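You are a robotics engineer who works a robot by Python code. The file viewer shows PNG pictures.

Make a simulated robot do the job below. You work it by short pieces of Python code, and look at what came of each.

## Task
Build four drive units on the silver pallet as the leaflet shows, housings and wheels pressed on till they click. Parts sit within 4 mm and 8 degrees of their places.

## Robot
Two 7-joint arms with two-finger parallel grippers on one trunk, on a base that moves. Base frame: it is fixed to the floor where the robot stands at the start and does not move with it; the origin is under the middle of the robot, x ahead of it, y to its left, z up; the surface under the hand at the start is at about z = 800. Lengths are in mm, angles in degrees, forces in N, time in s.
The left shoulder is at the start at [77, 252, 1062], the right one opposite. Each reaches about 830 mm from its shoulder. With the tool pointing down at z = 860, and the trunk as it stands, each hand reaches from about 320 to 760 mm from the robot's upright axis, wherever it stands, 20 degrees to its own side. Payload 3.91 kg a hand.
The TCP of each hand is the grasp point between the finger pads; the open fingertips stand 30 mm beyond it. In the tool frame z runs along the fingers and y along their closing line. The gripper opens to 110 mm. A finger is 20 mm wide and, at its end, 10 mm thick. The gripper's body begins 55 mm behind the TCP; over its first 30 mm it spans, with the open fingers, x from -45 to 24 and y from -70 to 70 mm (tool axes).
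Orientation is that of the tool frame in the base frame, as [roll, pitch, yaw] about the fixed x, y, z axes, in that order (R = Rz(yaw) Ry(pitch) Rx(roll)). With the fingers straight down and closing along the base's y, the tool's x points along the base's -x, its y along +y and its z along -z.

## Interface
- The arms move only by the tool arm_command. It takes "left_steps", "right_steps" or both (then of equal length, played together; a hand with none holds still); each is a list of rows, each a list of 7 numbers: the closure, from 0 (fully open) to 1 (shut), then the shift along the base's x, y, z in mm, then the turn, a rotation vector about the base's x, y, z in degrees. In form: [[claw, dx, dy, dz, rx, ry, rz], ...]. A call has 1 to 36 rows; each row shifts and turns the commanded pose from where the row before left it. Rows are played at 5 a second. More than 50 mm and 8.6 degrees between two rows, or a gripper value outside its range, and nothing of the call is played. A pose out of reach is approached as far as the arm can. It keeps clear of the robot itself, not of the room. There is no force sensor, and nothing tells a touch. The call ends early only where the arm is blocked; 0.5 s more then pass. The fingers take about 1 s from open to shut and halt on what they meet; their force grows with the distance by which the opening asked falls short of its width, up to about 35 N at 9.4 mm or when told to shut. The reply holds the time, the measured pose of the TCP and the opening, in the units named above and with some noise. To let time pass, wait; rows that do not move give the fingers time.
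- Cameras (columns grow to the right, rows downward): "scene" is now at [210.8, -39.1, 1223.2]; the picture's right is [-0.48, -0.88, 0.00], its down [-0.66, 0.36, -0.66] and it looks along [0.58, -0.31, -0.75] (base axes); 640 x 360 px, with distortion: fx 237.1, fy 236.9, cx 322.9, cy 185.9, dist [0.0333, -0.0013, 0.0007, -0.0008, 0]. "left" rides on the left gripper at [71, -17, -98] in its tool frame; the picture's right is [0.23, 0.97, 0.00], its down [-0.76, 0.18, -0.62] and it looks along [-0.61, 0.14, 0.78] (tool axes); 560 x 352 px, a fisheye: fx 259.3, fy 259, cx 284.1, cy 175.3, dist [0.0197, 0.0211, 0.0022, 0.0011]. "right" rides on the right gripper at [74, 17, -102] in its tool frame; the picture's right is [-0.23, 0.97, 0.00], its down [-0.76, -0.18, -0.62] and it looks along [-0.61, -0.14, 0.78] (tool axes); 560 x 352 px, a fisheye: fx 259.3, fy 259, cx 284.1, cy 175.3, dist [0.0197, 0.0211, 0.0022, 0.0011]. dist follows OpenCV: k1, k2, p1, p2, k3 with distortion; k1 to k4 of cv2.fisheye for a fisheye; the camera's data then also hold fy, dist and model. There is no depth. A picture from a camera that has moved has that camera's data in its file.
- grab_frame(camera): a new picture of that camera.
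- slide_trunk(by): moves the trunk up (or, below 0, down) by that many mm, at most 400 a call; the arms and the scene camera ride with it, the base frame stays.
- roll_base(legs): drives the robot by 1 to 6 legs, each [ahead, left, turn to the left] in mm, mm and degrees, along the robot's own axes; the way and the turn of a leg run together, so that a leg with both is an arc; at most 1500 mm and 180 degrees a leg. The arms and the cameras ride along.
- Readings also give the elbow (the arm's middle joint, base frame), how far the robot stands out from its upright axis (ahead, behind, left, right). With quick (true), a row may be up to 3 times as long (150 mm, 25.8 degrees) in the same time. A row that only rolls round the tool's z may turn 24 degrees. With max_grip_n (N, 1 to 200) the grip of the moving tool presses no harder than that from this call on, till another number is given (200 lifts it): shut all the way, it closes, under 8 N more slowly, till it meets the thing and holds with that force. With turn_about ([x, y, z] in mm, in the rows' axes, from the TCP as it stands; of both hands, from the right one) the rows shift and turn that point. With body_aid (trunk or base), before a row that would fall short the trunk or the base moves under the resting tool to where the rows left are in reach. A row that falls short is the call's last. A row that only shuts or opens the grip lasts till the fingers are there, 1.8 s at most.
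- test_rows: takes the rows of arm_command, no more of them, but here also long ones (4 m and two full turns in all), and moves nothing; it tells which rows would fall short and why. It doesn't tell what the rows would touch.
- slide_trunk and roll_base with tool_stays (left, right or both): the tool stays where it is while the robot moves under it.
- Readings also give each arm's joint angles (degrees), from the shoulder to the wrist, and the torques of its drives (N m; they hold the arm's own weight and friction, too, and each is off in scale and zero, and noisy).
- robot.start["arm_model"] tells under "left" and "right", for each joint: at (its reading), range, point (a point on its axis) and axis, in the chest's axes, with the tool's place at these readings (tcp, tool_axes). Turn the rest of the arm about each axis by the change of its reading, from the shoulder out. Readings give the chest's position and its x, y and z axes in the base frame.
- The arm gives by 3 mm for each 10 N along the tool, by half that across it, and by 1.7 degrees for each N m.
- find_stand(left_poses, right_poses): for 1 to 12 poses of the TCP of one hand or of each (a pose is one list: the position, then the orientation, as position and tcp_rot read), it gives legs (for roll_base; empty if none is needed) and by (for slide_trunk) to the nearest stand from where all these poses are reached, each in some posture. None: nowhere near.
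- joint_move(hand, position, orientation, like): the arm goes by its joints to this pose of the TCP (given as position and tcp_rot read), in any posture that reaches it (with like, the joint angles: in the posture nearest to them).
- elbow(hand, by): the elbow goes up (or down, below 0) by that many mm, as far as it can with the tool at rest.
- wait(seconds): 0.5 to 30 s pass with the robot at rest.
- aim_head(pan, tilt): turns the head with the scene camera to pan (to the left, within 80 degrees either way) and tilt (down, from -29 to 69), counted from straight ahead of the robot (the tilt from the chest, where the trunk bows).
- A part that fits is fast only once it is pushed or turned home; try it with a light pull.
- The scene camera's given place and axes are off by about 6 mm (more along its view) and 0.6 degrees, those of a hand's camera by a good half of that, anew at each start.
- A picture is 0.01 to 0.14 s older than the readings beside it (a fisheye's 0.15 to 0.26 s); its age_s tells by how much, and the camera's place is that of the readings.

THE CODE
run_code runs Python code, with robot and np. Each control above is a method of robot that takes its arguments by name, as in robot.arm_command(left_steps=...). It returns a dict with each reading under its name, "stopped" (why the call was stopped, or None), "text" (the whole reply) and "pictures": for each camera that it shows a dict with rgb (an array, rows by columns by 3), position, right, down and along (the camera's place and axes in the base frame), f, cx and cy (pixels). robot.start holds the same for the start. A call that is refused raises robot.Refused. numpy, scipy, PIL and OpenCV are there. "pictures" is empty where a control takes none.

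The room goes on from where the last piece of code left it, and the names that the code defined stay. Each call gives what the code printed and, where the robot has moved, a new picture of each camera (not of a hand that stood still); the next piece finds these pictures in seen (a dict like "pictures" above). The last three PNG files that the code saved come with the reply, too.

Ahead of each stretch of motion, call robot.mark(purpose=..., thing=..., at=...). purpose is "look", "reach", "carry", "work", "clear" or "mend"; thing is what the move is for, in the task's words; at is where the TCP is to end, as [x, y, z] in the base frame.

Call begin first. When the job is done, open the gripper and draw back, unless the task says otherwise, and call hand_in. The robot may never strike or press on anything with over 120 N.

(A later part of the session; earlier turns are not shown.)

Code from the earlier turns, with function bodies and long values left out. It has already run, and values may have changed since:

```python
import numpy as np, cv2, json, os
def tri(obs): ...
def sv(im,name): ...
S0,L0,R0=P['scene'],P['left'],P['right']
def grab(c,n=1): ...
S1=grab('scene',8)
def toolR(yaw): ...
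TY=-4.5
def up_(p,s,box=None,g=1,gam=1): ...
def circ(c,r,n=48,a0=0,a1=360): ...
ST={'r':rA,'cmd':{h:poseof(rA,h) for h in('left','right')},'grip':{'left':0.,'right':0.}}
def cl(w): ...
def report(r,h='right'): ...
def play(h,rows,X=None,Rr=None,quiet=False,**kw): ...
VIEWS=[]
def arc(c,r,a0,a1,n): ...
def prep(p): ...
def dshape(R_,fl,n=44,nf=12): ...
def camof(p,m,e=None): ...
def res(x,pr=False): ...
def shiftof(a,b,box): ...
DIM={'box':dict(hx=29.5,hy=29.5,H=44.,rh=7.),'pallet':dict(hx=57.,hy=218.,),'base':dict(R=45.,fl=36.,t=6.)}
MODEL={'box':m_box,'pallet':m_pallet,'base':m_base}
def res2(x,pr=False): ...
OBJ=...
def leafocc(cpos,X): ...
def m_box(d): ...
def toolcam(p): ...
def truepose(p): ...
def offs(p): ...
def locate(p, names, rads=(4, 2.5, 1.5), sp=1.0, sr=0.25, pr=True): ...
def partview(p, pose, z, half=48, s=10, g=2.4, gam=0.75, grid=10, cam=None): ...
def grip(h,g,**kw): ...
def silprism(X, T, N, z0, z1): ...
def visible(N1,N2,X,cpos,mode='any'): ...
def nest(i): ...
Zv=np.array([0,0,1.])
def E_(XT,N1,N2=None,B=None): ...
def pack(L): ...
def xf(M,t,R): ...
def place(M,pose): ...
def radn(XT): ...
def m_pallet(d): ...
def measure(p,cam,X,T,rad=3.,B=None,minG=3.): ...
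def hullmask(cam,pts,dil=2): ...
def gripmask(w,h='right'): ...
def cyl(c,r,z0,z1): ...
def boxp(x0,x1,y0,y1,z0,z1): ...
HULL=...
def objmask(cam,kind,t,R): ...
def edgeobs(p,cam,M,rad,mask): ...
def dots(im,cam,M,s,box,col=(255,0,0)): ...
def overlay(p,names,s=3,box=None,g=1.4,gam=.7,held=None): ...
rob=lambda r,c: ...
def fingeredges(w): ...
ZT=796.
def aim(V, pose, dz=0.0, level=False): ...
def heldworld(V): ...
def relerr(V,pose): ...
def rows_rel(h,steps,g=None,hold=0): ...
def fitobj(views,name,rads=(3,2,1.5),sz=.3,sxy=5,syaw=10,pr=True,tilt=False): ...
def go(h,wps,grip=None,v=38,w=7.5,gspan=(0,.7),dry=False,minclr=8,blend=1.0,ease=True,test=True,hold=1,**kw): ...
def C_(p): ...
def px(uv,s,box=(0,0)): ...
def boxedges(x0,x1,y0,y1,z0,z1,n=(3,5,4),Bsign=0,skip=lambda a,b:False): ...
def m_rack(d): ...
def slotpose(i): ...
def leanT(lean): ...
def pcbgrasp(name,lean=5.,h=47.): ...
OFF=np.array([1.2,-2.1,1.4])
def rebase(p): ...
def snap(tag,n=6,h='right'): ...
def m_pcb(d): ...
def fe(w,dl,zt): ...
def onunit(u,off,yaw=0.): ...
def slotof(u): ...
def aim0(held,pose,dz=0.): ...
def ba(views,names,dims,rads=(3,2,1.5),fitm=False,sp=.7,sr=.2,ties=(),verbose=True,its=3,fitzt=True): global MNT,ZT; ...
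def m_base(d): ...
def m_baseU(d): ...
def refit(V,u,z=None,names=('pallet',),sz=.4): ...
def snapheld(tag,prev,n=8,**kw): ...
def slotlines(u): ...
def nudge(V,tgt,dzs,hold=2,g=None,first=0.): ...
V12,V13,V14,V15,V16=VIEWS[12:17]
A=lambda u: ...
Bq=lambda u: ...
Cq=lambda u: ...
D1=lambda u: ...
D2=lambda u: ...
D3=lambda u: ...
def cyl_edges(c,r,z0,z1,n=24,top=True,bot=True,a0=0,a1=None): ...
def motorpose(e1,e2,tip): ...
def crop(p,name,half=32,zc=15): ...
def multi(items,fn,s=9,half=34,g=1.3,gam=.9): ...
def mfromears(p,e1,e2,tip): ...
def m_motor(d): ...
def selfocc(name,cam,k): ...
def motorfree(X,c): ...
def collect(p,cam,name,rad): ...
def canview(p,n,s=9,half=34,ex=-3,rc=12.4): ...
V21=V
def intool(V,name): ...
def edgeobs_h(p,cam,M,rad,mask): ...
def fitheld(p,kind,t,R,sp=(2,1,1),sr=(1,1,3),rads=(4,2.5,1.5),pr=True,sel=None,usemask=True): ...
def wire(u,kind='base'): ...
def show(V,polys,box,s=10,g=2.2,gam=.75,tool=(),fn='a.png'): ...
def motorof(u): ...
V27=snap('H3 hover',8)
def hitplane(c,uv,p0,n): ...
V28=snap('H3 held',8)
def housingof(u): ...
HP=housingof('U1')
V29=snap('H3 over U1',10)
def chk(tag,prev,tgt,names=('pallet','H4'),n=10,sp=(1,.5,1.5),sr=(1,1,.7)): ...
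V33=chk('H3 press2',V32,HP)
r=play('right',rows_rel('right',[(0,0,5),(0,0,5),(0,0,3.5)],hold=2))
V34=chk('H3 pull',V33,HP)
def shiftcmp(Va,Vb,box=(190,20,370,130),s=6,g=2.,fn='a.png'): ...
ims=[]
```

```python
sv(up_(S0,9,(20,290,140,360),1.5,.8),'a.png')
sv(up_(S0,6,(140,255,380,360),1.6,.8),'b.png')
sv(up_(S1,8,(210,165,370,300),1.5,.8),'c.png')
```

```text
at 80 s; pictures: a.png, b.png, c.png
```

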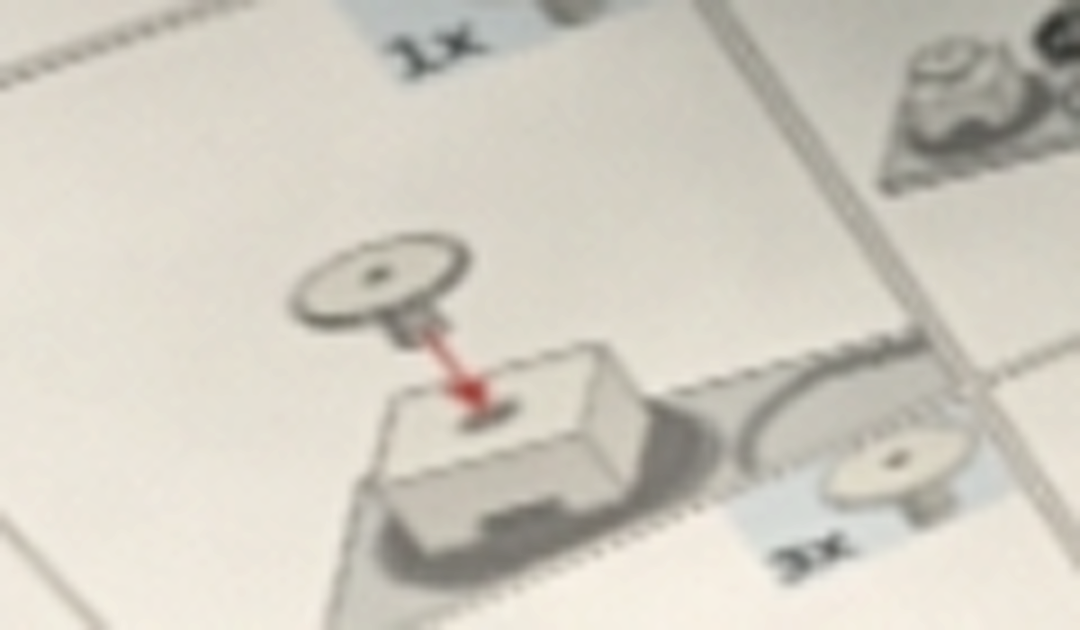

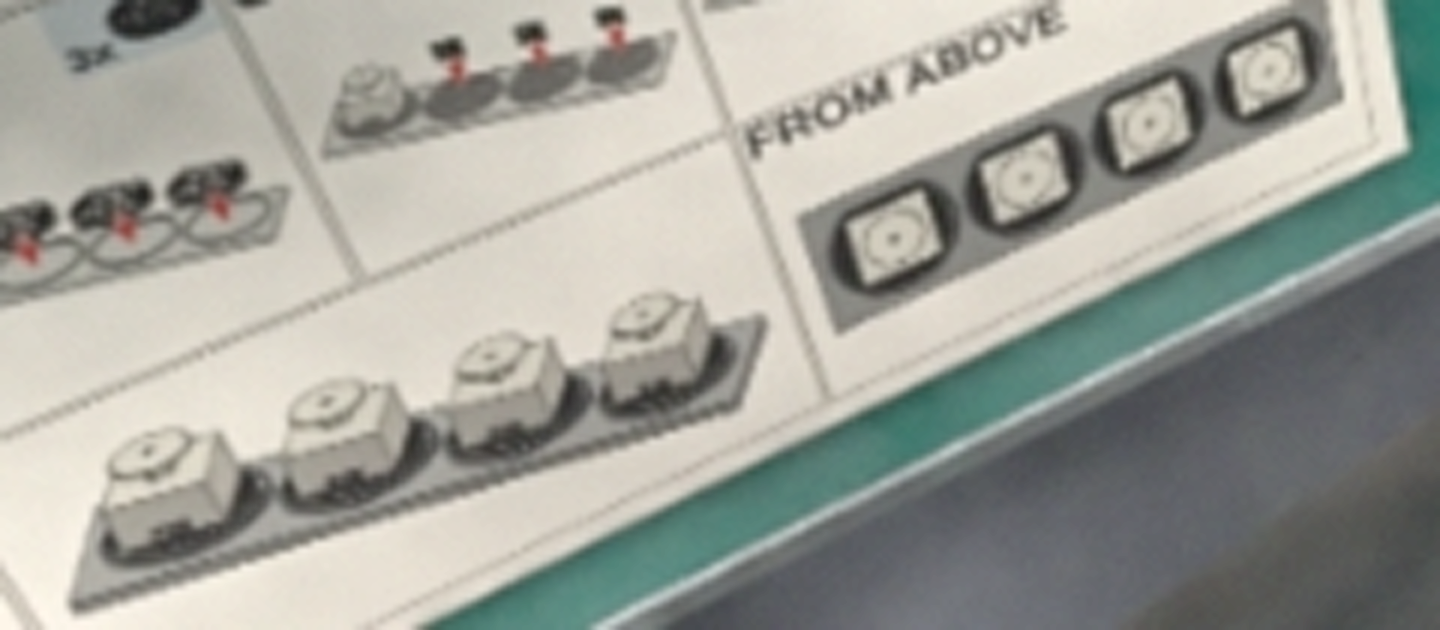

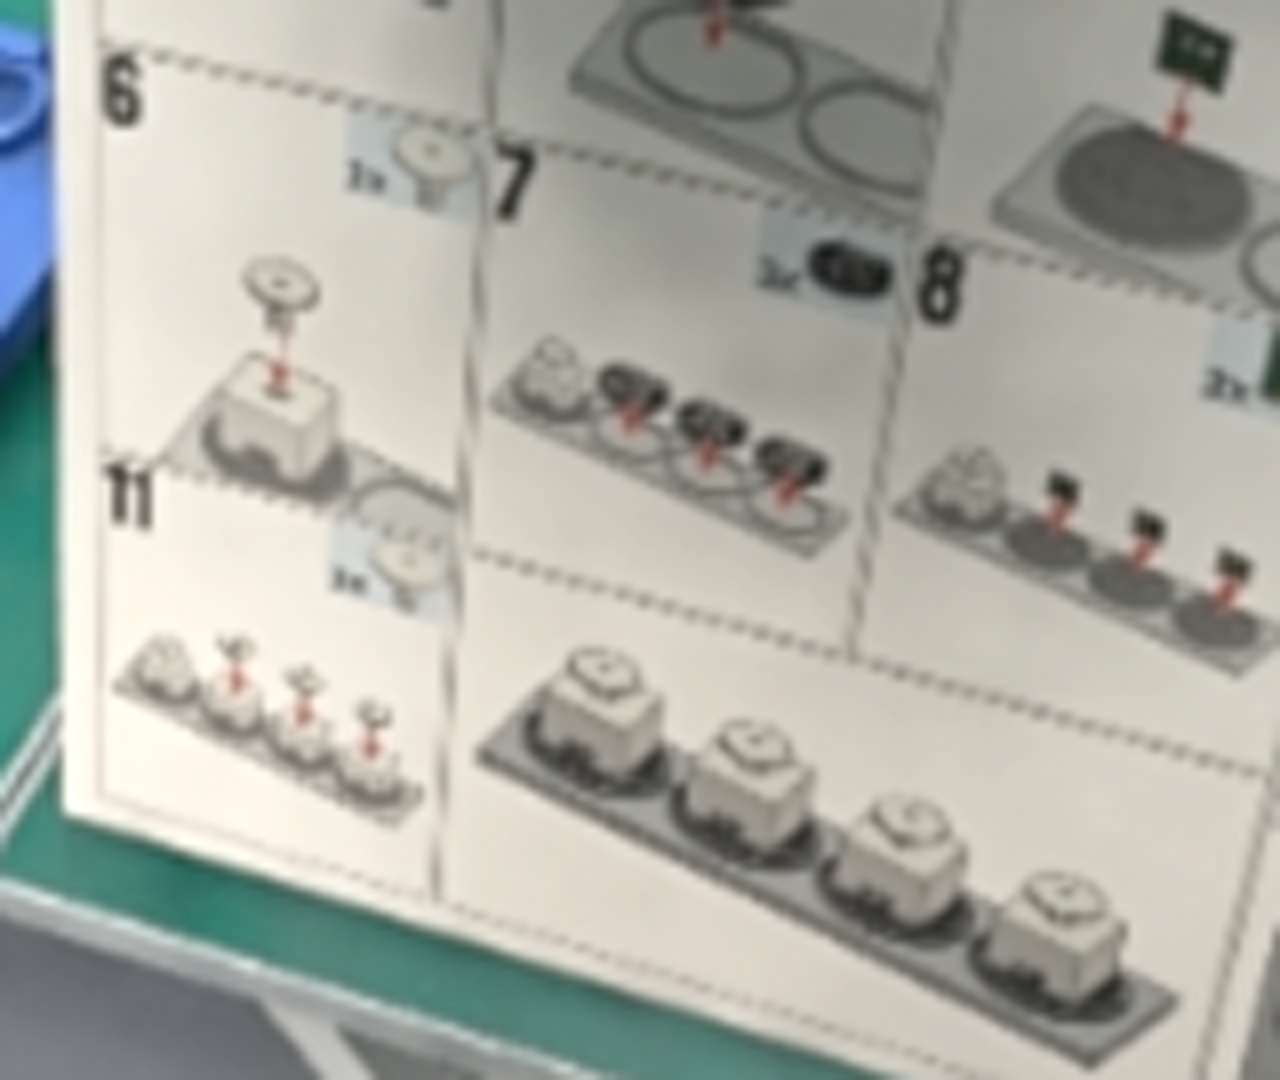

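```python
for V in (V12,V13,V14,V16,V21,V27,V28): print(V['tag'],V['e'].round(2))
X,res=tri([(C_(V14),px((245,548),7,(65,130))),(C_(V16),px((281,640),6,(50,110))),(C_(V27),px((156,87),5,(20,0))),(C_(V13),px((218,375),2))]);print(X,res)
X,res=tri([(C_(V27),px((521,357),5,(20,0))),(C_(V13),px((293,468),2)),(C_(V28),(76,104.5))]);print(X,res)
X,res=tri([(C_(V14),px((656,471),7,(65,130))),(C_(V16),px((640,578),6,(50,110))),(C_(V13),px((334,349),2))]);print(X,res)
```

```text
way to pcb [-0.76  0.07 -0.05  0.2  -0.24  0.02]
pcb hover [ 0.55 -0.43  0.15  0.12 -0.14 -0.03]
pcb pre [ 0.73  0.33  0.22 -0.09  0.32 -0.07]
pcb lifted [-0.76 -0.13 -1.17 -0.1   0.01 -0.17]
M1 hover [ 1.    0.08 -1.6   0.2  -0.06 -0.26]
H3 hover [0. 0. 0. 0. 0. 0.]
H3 held [0. 0. 0. 0. 0. 0.]
[ 514.41532499 -593.19145223  835.81495367] [0.27987012782278403, 0.19924966150249843, 0.7152418954315874, 0.326799154385958]
[ 584.00632216 -599.89221437  835.34501005] [0.4819827020565728, 0.9330383158369746, 0.606185537576342]
[ 520.94860947 -524.33224516  834.68640414] [0.14240244695843568, 0.025810440223438213, 0.16744318762263133]
at 80 s; pictures: none, as the robot has not moved
```

```python
def m_wheel(d):
    n=36;a=arc((0,0,0),d['R'],0,350,n);b=arc((0,0,-d['t']),d['R'],0,350,n)
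    return pack([E_(a,Zv,radn(a)),E_(b,radn(b))])
MODEL['wheel']=m_wheel;DIM['wheel']={'R':23.5,'t':4.}
HULL['wheel']=lambda d:[cyl((0,0),d['R'],-d['t'],0)]
for k,p in dict(W1=(520.9,-524.3),W2=(590.5,-531),W3=(514.4,-593.2),W4=(584,-599.9)).items():
    OBJ[k]={'kind':'wheel','pose':np.array([p[0],p[1],835.2,0.]),'table':False}
WN=['W1','W2','W3','W4']
sv(np.vstack([np.hstack([overlay(V13,WN,3,(70,120,270,260),1.3,.8),overlay(V14,WN,3,(60,120,260,260),1.3,.8)]),np.hstack([overlay(V27,WN,3,(20,0,220,140),1.1,.8),overlay(V12,WN,3,(0,80,200,220),1.3,.8)])]),'a.png')
```

```text
at 80 s; pictures: a.png
```

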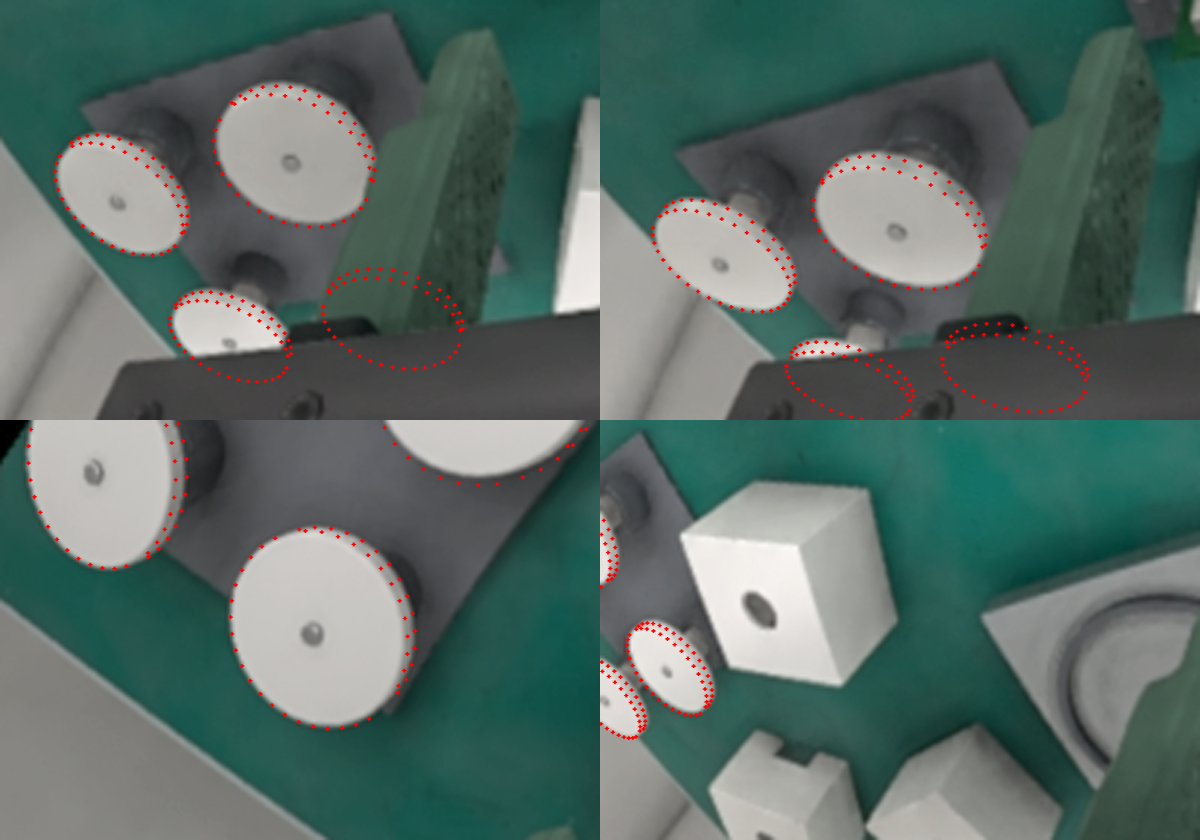

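```python
def m_wheel(d):
    n=48;a=arc((0,0,0),d['R'],0,352.5,n);b=arc((0,0,-d['t']),d['R'],0,352.5,n)
    return pack([E_(a,-radn(a)),E_(b,radn(b))])
MODEL['wheel']=m_wheel
vs=[dict(v) for v in (V12,V13,V14,V16,V27,V28)]
for v in vs: v['e']=v['e'].copy();v.pop('only',None);v.pop('skip',None);v['sp']=.5
OBJ['W2']['pose'][:2]=(589.5,-530)
zt=ZT
ba(vs,WN,[('wheel','R'),('wheel','t')],rads=(2.5,1.5,1.2),sr=.1,ties=[('W1','W2',0,.1),('W1','W3',0,.1),('W1','W4',0,.1)],fitzt=False);ZT=zt
v=vs[2];o=OBJ['W3']['pose'];o1=OBJ['W1']['pose'];o4=OBJ['W4']['pose']
L=[]
for q in (o,o1,o4): L+=[circ((q[0],q[1],799.5),12,40),circ((q[0],q[1],815),12,40),circ((q[0],q[1],815),7,30),circ((q[0],q[1],q[2]),23.5,40)]
show(v,L,(65,130,215,250),s=7,g=1.5,gam=.7)
```

```text
MNT [-2.46  0.75  2.94 -0.32 -0.5  -0.37] ZT 796.5 0.0
way to pcb [-0.07  0.04 -0.25  0.07 -0.03 -0.04] W1:8/0.09 W2:48/0.13 W4:24/0.17
pcb hover [ 0.49 -0.52  0.41 -0.01 -0.1  -0.01] W1:37/0.07 W3:48/0.17 W4:23/0.21
pcb pre [ 0.23 -0.06  0.53 -0.09  0.01  0.01] W1:39/0.13 W3:48/0.10
pcb lifted [-1.14 -0.33 -0.39 -0.    0.03 -0.09] W1:48/0.12 W3:48/0.10
H3 hover [ 0.21 -0.02 -0.47  0.02 -0.04  0.06] W2:15/0.07 W3:22/0.10 W4:48/0.16
H3 held [ 0.3   0.89  0.18 -0.04  0.04 -0.11] W2:17/0.11 W4:48/0.08
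W1 [ 5.203e+02 -5.239e+02  8.354e+02  7.000e-01]
W2 [ 5.900e+02 -5.299e+02  8.354e+02  1.000e-01]
W3 [ 514.6 -593.7  835.4    1. ]
W4 [ 584.2 -599.6  835.3   -5.1]
{'wheel.R': (22.91, 0.09), 'wheel.t': (4.89, 0.13)}
at 80 s; pictures: a.png
```

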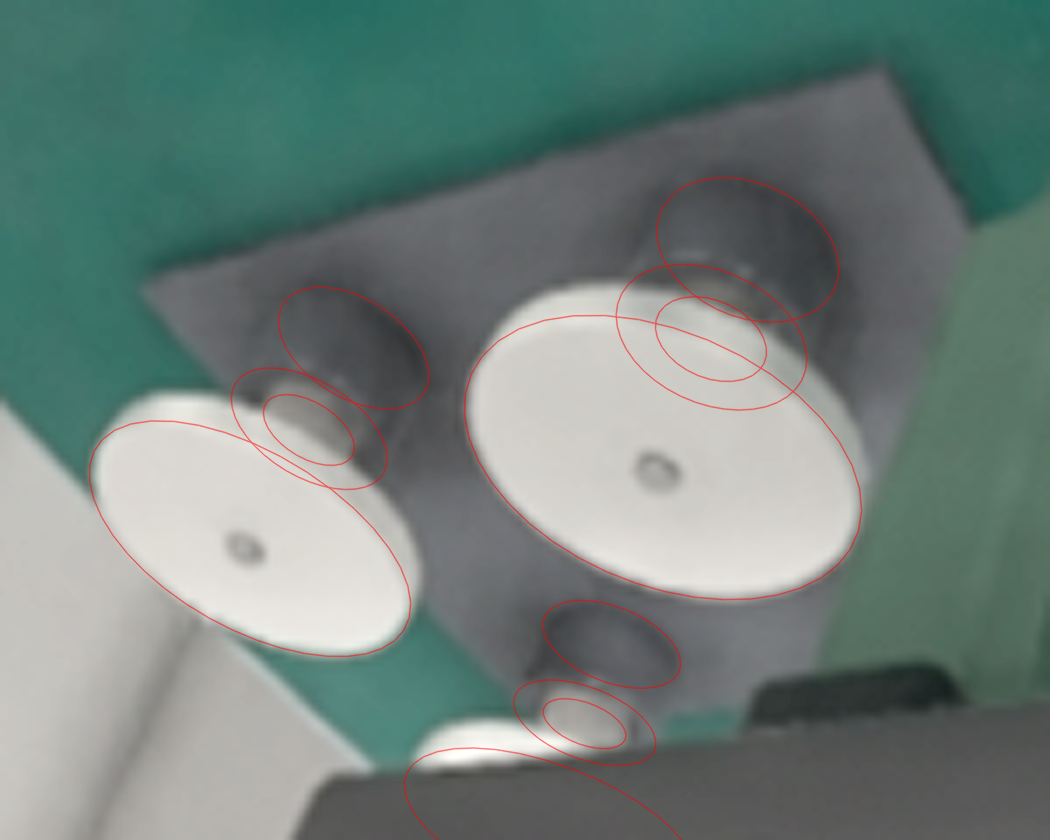

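```python
for k in WN: OBJ[k]['pose'][3]=0
robot.mark(purpose='clear',thing='first housing',at=[float(a) for a in ST['cmd']['right'][0]+[0,0,45]])
r=play('right',rows_rel('right',[(0.2,0,-2.2),(0,0,-2.0)],hold=0)+[[cl(72),0,0,0,0,0,0]])
V35=snap('H3 released',10);V35['e']=np.array([-.4,1.7,-1.5,0,0,0]);V35['occ']={'pallet':['U1','UH1']};V35['full']=V34['full']
OBJ['UH1']={'kind':'box','pose':HP+[0,0,.5,0],'table':False};OBJ['H3old']=OBJ.pop('H3')
locate(V35,['pallet','H4'],sp=3,sr=.4);fitobj([V35],'UH1',sz=1,rads=(2,1.5,1.2))
o=OBJ['W2']['pose'];p0=ST['cmd']['right'][0];tg=np.array([o[0],o[1],884])+OFF
wps=[(p0+[0,0,50],None),(p0+[-15,-70,58],None),((600,-470,912),TY),(tg,TY)]
rows=go('right',wps,grip=cl(58),gspan=(.25,.8),v=42,dry=True);print((np.cumsum(np.array(rows)[:,1:4],0))[:4].round(1))
robot.mark(purpose='reach',thing='first wheel',at=[float(a) for a in tg])
r=go('right',wps,grip=cl(58),gspan=(.25,.8),v=42,hold=2)
V36=snap('W2 hover',10);V36['e']=np.zeros(6)
locate(V36,['W1','W2','W3','W4','H1'],sp=1.5,sr=.2);fitobj([V36],'W2',rads=(2,1.5,1.2),syaw=.01)
sv(overlay(V36,WN+['H1'],2,None,1.1,.8),'a.png')
sv(up_(V36,16,crop(V36,'W2',22,0),1.1,1),'b.png')
```

```text
Traceback (most recent call last):
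  File "code18", line 39, in play
    if not quiet or r['stopped']: report(r,h)
                                  ~~~~~~^^^^^
  File "code18", line 32, in report
    print('%s t=%.1f pos %s yaw %.1f | dev %s rot %s | w %.1f | q %s | armclr %.0f hand %s | chest z %.0f | stopped %s'%(h,r['time_s'],p.round(1),yawof(R),(p-pc).round(1),Rot.from_matrix(R@Rc.T).as_rotvec(degrees=True).round(1),r[h+'_grip_width'],np.round(r[h+'_joint angles']).astype(int),armclear(pts[1],pts[3],pts[5]),np.round(handclear(p,R,h,r[h+'_grip_width'])),C[0][2],r['stopped']))
                                                                                                                                                                                                                                                                                                                                          ~~~~~~~~~^^^^^^^^^^^^^^^^^^^^^^^^^^
  File "code17", line 32, in handclear
    return (np.minimum(dleaf(X),ribs(X))-H[:,3]).min(),(dwall(X)-H[:,3]).min()
                                                        ~~~~~^^^
  File "code17", line 10, in dwall
    def dwall(X): return -(np.atleast_2d(X)-W0)@WN
                         ~~~~~~~~~~~~~~~~~~~~~~^~~
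numpy._core._exceptions._UFuncNoLoopError: ufunc 'matmul' did not contain a loop with signature matching types (dtype('float64'), dtype('<U2')) -> None
at 81 s; pictures: scene, right
```

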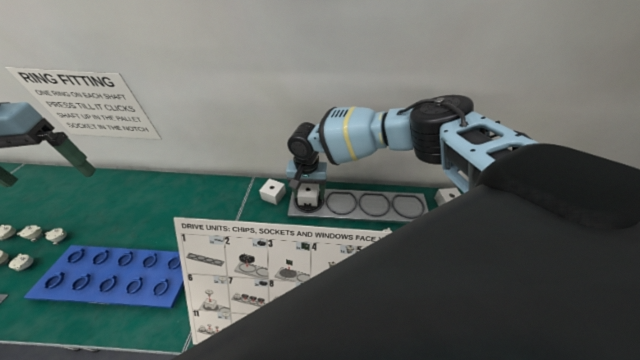

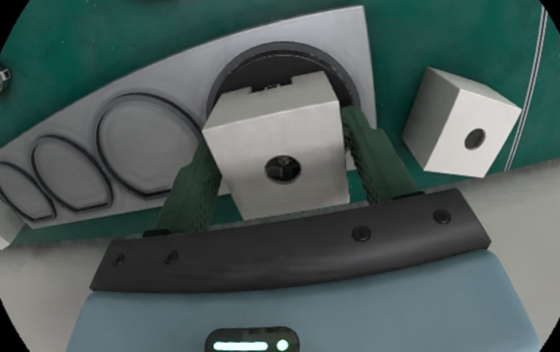

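```python
import linecache
WHL=['W1','W2','W3','W4'];WN=np.array([np.cos(np.radians(4.8)),-np.sin(np.radians(4.8)),0])
report(ST['r']);print(ST['cmd']['right'][0])
V35=snap('H3 released',10);V35['e']=np.array([-.4,1.7,-1.5,0,0,0]);V35['occ']={'pallet':['U1','UH1']};V35['full']=V34['full']
OBJ['UH1']={'kind':'box','pose':HP+[0,0,.5,0],'table':False};OBJ['H3old']=OBJ.pop('H3')
locate(V35,['pallet','H4'],sp=3,sr=.4,rads=(6,4,2.5,1.5));fitobj([V35],'UH1',sz=1,rads=(4,2,1.5,1.2),tilt=True)
sv(overlay(V35,['pallet','H4','UH1'],2,None,1.1,.8),'b.png')
show(V35,wire('U1'),(190,20,370,130),s=6,g=2.2)
```

```text
right t=81.5 pos [ 7.212e+02 -5.000e-01  8.679e+02] yaw -5.0 | dev [-1.6 -0.5 -1. ] rot [-0.1  0.2 -0.2] | w 71.5 | q [  88   31 -103   69   86  -68   75] | armclr 91 hand [162.  64.] | chest z 1252 | stopped None
[ 7.22795804e+02 -1.12966495e-02  8.68939655e+02]
H3 released e [-1.55  0.77 -2.58 -0.25 -0.11 -0.05] n 364 res 0.24 true [720.    2.9 865. ] cmd-true [ 2.8 -2.9  4. ] [0.25 0.16 0.1 ]
UH1 [721.92   3.92 823.89  -4.6 ] moved [ 0.6   0.11 -0.04 -0.09] tilt [-0.09 -0.18] n 63 res 0.32
at 81 s; pictures: b.png, a.png
```

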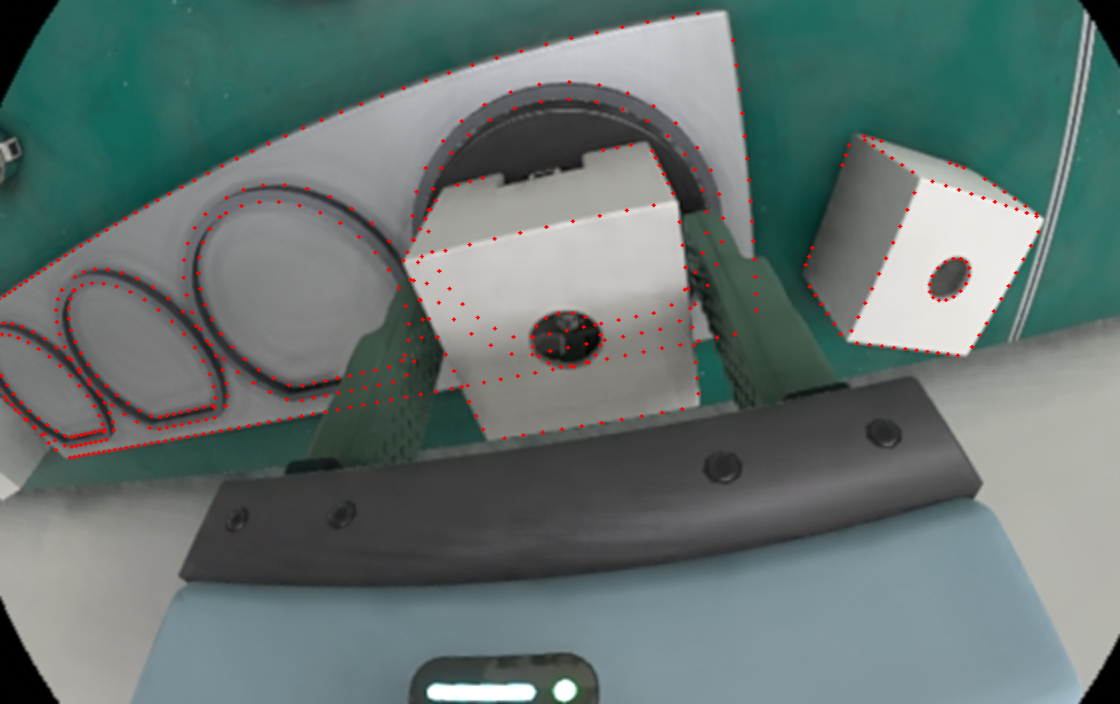

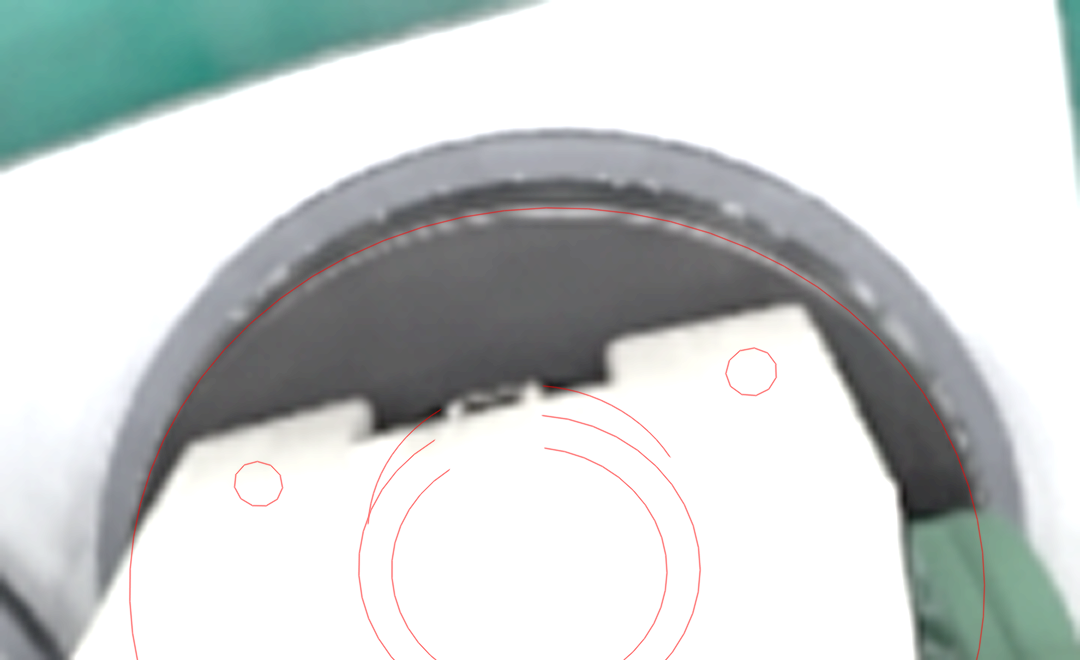

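```python
o=OBJ['UH1']['pose']
show(V35,[circ((o[0],o[1],866.9),8.2,40),circ((o[0],o[1],860.7),2.5,24),circ((o[0],o[1],852.3),4.5,24)],(255,145,311,190),s=18,g=3,gam=.7,fn='c.png')
o=OBJ['W2']['pose'];p0=ST['cmd']['right'][0];tg=np.array([o[0],o[1],884])+OFF
wps=[(p0+[0,0,62],None),(p0+[-15,-70,62],None),((600,-470,912),TY),(tg,TY)]
rows=go('right',wps,grip=cl(58),gspan=(.25,.8),v=42,dry=True);d=np.cumsum(np.array(rows)[:,1:4],0);print(d[:4].round(1))
assert abs(np.interp(36,d[:4,2],d[:4,1]))<4.5
robot.mark(purpose='reach',thing='first wheel',at=[float(a) for a in tg])
r=go('right',wps,grip=cl(58),gspan=(.25,.8),v=42,hold=2)
V36=snap('W2 hover',10);V36['e']=np.zeros(6)
locate(V36,['W1','W2','W3','W4','H1'],sp=1.5,sr=.2);fitobj([V36],'W2',rads=(2,1.5,1.2),syaw=.01)
sv(overlay(V36,WHL+['H1'],2,None,1.1,.8),'a.png')
sv(up_(V36,16,crop(V36,'W2',22,0),1.1,1),'b.png')
```

```text
rows 17 clear leaflet/wall [104.  63.] every row is in reach
[[ -0.   -0.    9.8]
 [ -0.6  -2.7  38.9]
 [ -4.8 -22.5  59.1]
 [-13.1 -59.9  61.7]]
right t=85.7 pos [ 590.  -532.1  884.3] yaw -4.4 | dev [-1.2 -0.1 -1.1] rot [-0.  -0.3  0.1] | w 58.9 | q [  92  111 -117  103   85  -55   27] | armclr 209 hand [285. 152.] | chest z 1252 | stopped None
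W2 hover e [-0.49 -0.35 -1.18 -0.11 -0.16  0.15] n 213 res 0.13 true [ 589.5 -530.3  882.8] cmd-true [ 1.7 -1.7  2.6] [ 0.11  0.21 -0.1 ]
W2 [ 589.99 -529.88  835.26   -0.  ] moved [-0.04  0.03 -0.11 -0.  ] tilt [0. 0.] n 48 res 0.12
at 86 s; pictures: scene, right, c.png, a.png, b.png
```

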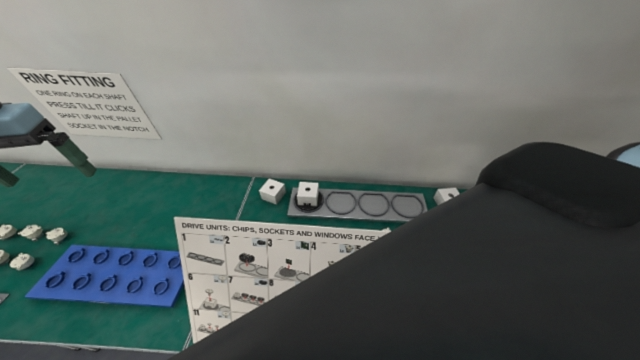

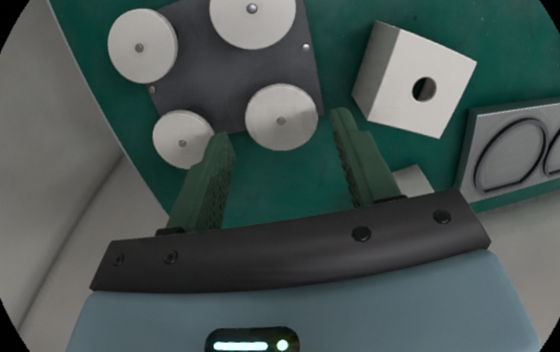

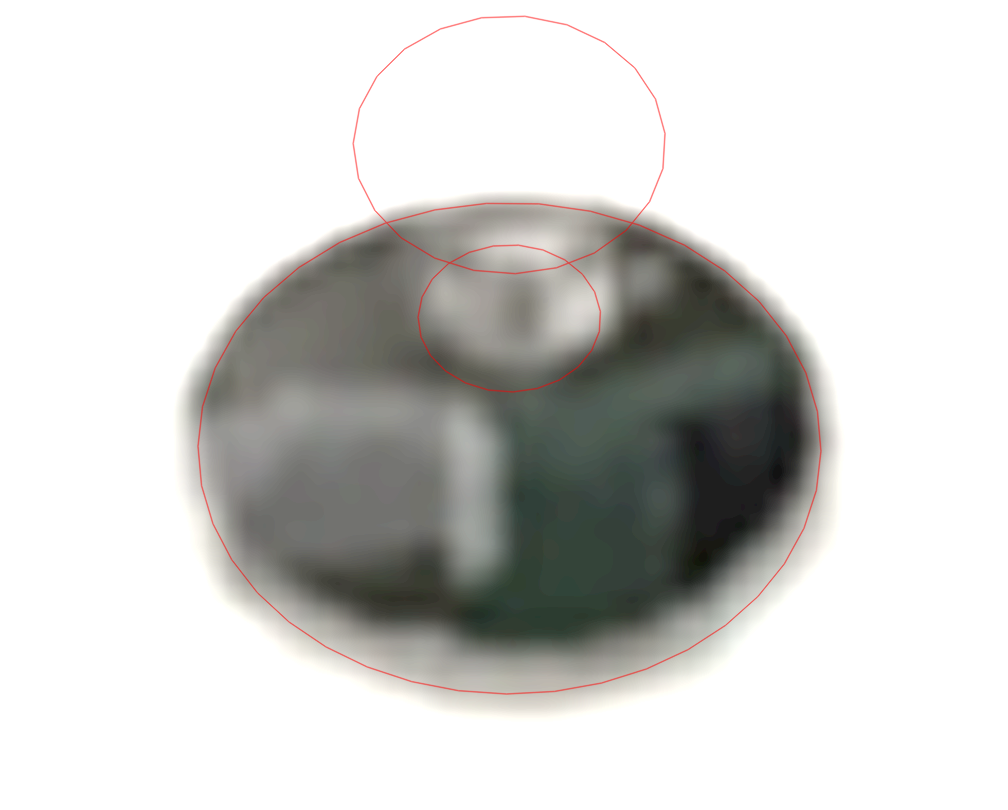

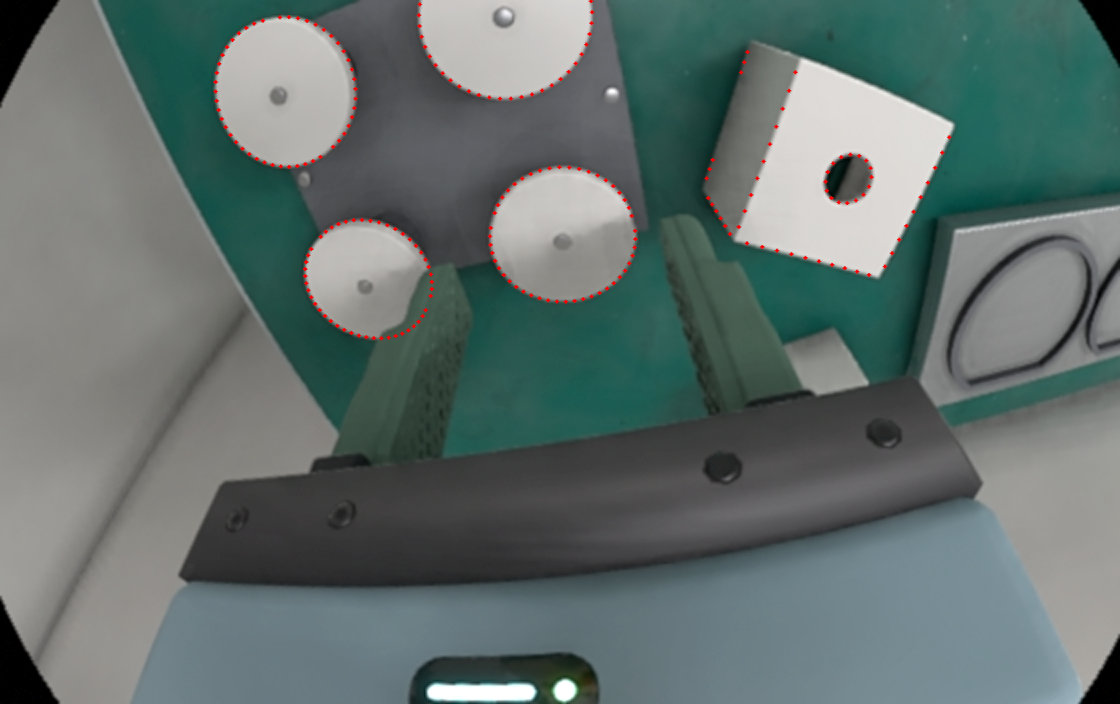

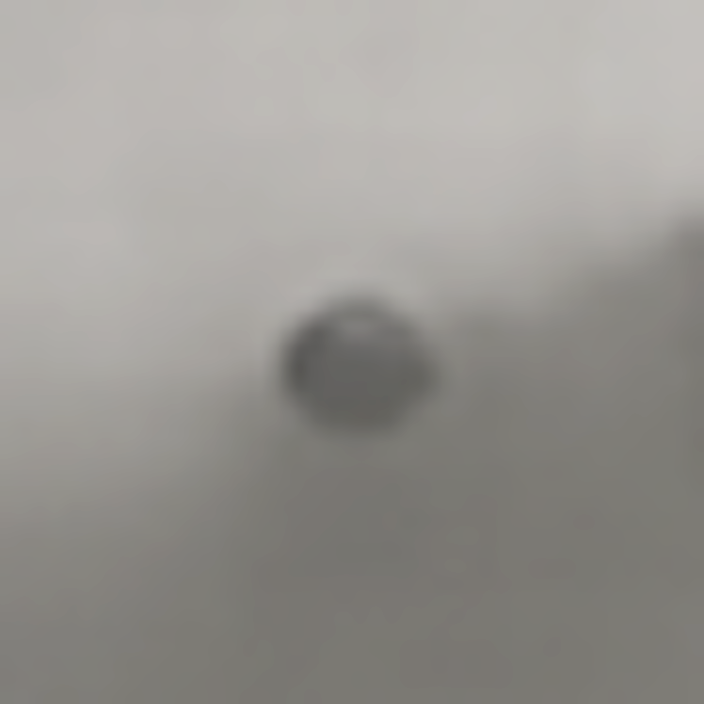

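```python
o=OBJ['W2']['pose'];tg=np.array([o[0],o[1],858])+[1.5,-1.8,2.3]
robot.mark(purpose='reach',thing='first wheel',at=[float(a) for a in tg])
r=go('right',[(tg,TY)],grip=cl(55),gspan=(.3,1),v=15,hold=0)
r=grip('right',1.0,max_grip_n=35)
V37=snap('W2 held',10);V37['e']=V36['e'].copy()
locate(V37,['W1','W3','W4','H1'],sp=1.5,sr=.2)
OBJ['W2']['pose'][3]=TY
t,R=intool(V37,'W2');print(t)
fitheld(V37,'wheel',t,R,sp=(2,1,1),sr=(.7,.7,.01))
sv(overlay(V37,[],5,(190,60,390,220),1.1,1,held=V37['held']),'a.png')
```

```text
right t=86.9 pos [ 590.1 -531.9  858.7] yaw -4.2 | dev [-1.4 -0.2 -1.6] rot [-0.  -0.2  0.3] | w 55.9 | q [  91  108 -121  101   85  -50   28] | armclr 209 hand [290. 151.] | chest z 1252 | stopped None
right t=87.9 pos [ 590.3 -531.9  859.1] yaw -4.4 | dev [-1.2 -0.2 -1.2] rot [-0.  -0.2  0.1] | w 44.6 | q [  91  108 -121  101   85  -50   28] | armclr 209 hand [290. 151.] | chest z 1252 | stopped None
W2 held e [-0.86  0.12 -0.88 -0.14 -0.07  0.17] n 170 res 0.15 true [ 589.4 -529.5  858. ] cmd-true [ 2.1 -2.2  2.3] [ 0.14  0.12 -0.12]
[-0.53525977 -0.32612494 22.76010536]
held wheel [-0.72 -0.12 22.42] rot [ 0.09  0.14 -0.12] d [-0.19  0.21 -0.34  0.04  0.01 -0.  ] sd [0.23 0.14 0.47 0.56 0.57 0.01] n 33 res 0.10
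at 88 s; pictures: scene, right, a.png
```

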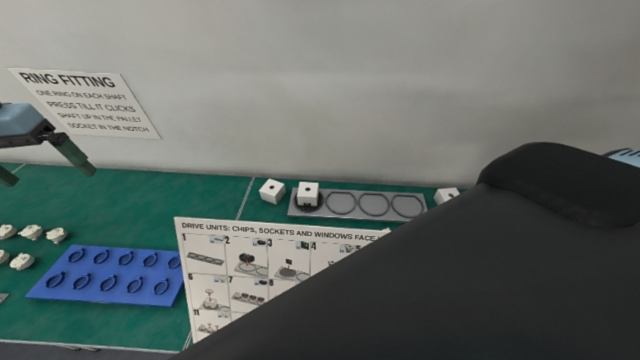

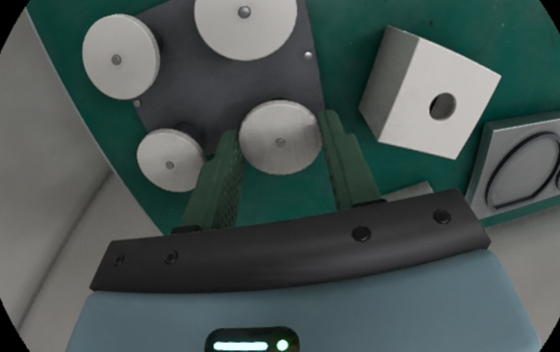

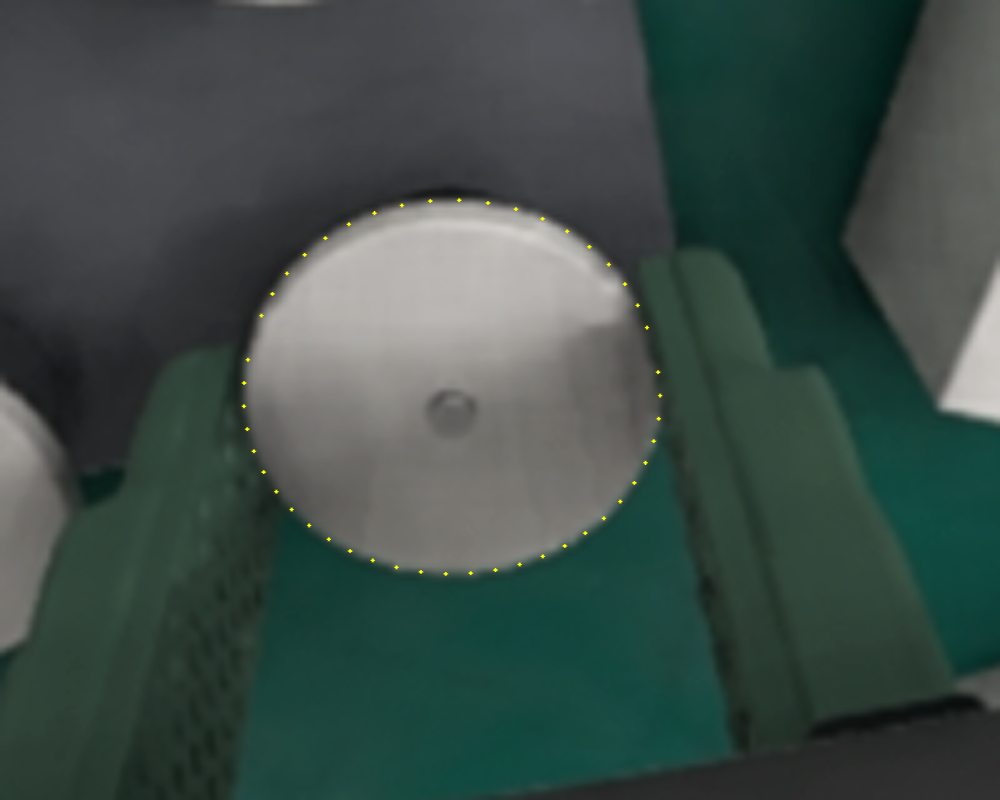

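```python
def wheelof(u,top=0.): o=OBJ[u]['pose'];return np.r_[o[:2],o[2]+43.+top,o[3]]
WP=wheelof('UH1')
p,R=aim0(V37['held'],WP,44.);p=p+[0.4,-1.3,1.3];R=toolR(TY)
p0=ST['cmd']['right'][0]
wps=[(p0+[0,0,62],None),(p0+[12,60,80],None),(p+[-15,-75,10],R),(p+[0,0,8],R),(p,R)]
rows=go('right',wps,v=40,dry=True);d=np.cumsum(np.array(rows)[:,1:4],0);print(d[:5].round(1),p)
assert abs(np.interp(16,d[:4,2],d[:4,1]))<.7
robot.mark(purpose='carry',thing='first wheel',at=[float(a) for a in p-[0,0,25]])
r=go('right',wps,v=40,hold=2)
V38=snap('W2 over U1',10);V38['e']=V29['e'].copy();V38['occ']={'pallet':['U1','UH1']};V38['full']=V35['full']
fitheld(V38,*V37['held'],sp=(1,.5,.5),sr=(.7,1.5,.01))
locate(V38,['pallet','H4','UH1'],sp=1.5,sr=.2)
relerr(V38,WP)
sv(overlay(V38,['UH1'],5,(190,30,390,200),1.1,1,held=V38['held']),'a.png')
S=grab('scene',10);sv(up_(S,12,(275,150,345,225),1.2,.9),'b.png')
```

```text
rows 18 clear leaflet/wall [104.  63.] every row is in reach
[[ 0.   0.   9.3]
 [ 0.4  1.8 37.9]
 [ 3.6 18.  63.9]
 [10.6 51.5 75.9]
 [19.6 88.6 80.1]] [7.22811599e+02 6.93000316e-01 9.36018291e+02]
right t=92.0 pos [721.8   1.  934. ] yaw -4.3 | dev [-1.   0.3 -2. ] rot [0.1 0.2 0.2] | w 44.6 | q [ 93  34 -99  76  87 -75  76] | armclr 113 hand [144.  63.] | chest z 1253 | stopped None
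held wheel [-0.98 -0.1  22.52] rot [-0.09  0.68 -0.12] d [-0.26  0.02  0.1   0.18  0.53 -0.  ] sd [0.23 0.17 0.42 0.6  0.68 0.01] n 30 res 0.19
W2 over U1 e [-1.13  0.46 -3.01 -0.04  0.01  0.26] n 467 res 0.21 true [720.5   3.3 931.6] cmd-true [ 2.3 -2.6  4.4] [ 0.04  0.04 -0.21]
part - place: d [-0.39 -0.89 42.19] rot [-0.12  0.63  0.19]
at 92 s; pictures: scene, right, a.png, b.png
```

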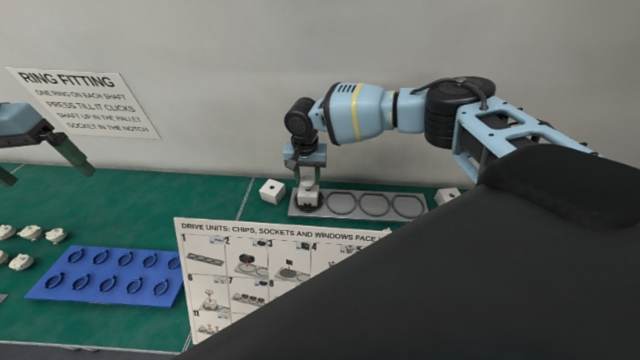

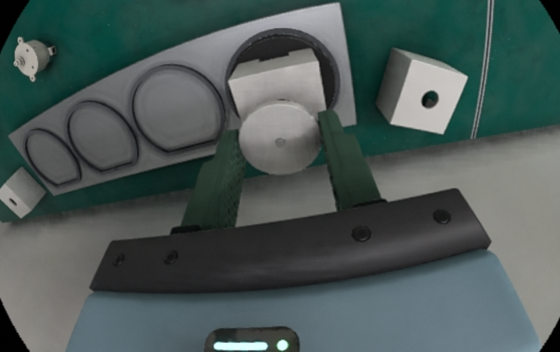

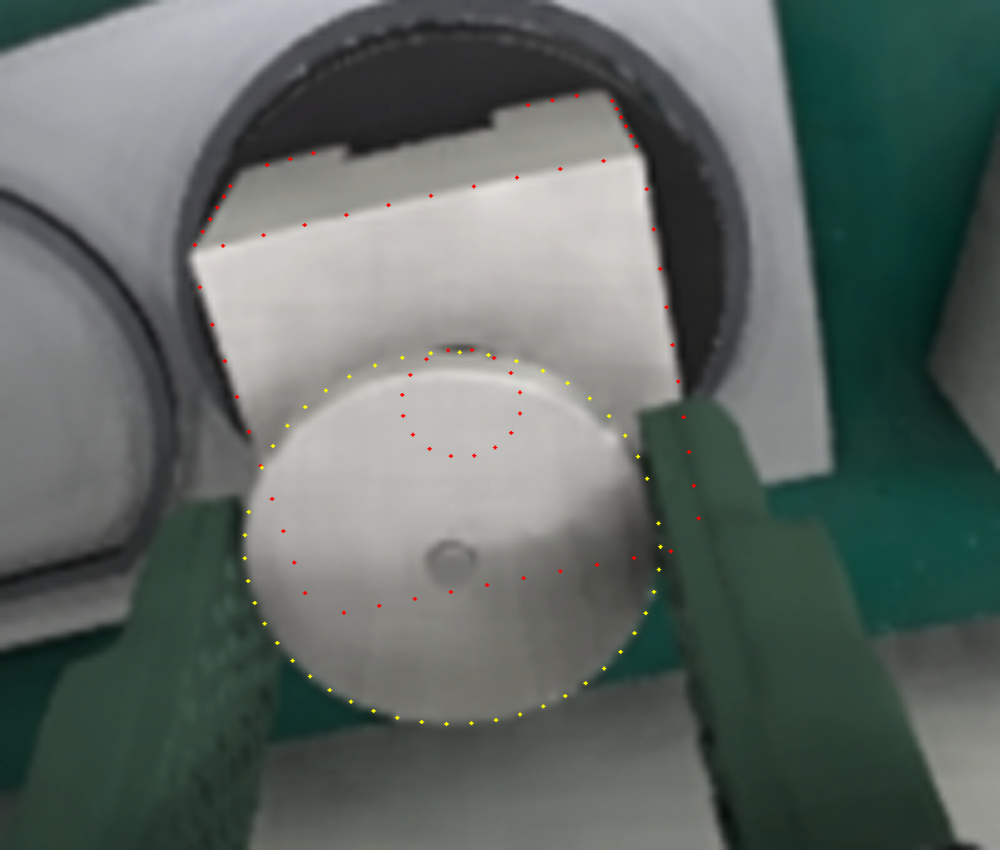

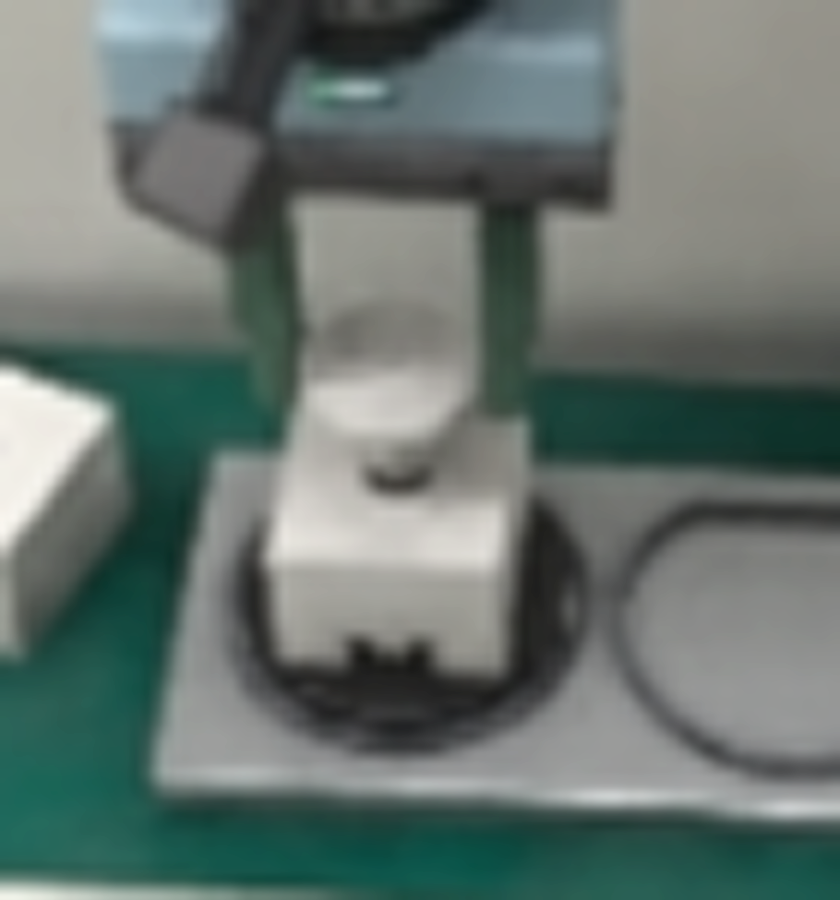

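```python
V38['held']=V37['held']
r=nudge(V38,WP,[-5,-4],first=-2.)
def chk2(tag,prev,tgt,names,n=10,dz=None):
    V=snapheld(tag,prev,n)
    if dz is not None: V['e'][2]+=dz
    locate(V,list(names),sp=3,sr=.4,rads=(5,3,2,1.5));relerr(V,tgt);return V
V39=chk2('W2 in hole',V38,WP,['pallet','H4','UH1'])
shiftcmp(V37,V39,(220,80,340,190),8,1.2)
```

```text
part - place: d [-0.64 -0.91 42.29] rot [0.06 0.1  0.19]
right t=93.1 pos [722.2   2.3 923.1] yaw -4.3 | dev [-1.3  0.8 -1.9] rot [0.  0.2 0.2] | w 44.6 | q [ 92  34 -99  74  87 -74  76] | armclr 109 hand [145.  63.] | chest z 1253 | stopped None
W2 in hole e [-0.9   1.05 -2.32 -0.05 -0.    0.3 ] n 460 res 0.22 true [721.4   4.7 921.3] cmd-true [ 2.1 -3.1  3.7] [ 0.05  0.05 -0.25]
part - place: d [ 0.19  0.6  31.98] rot [0.05 0.08 0.22]
at 93 s; pictures: scene, right, a.png
```

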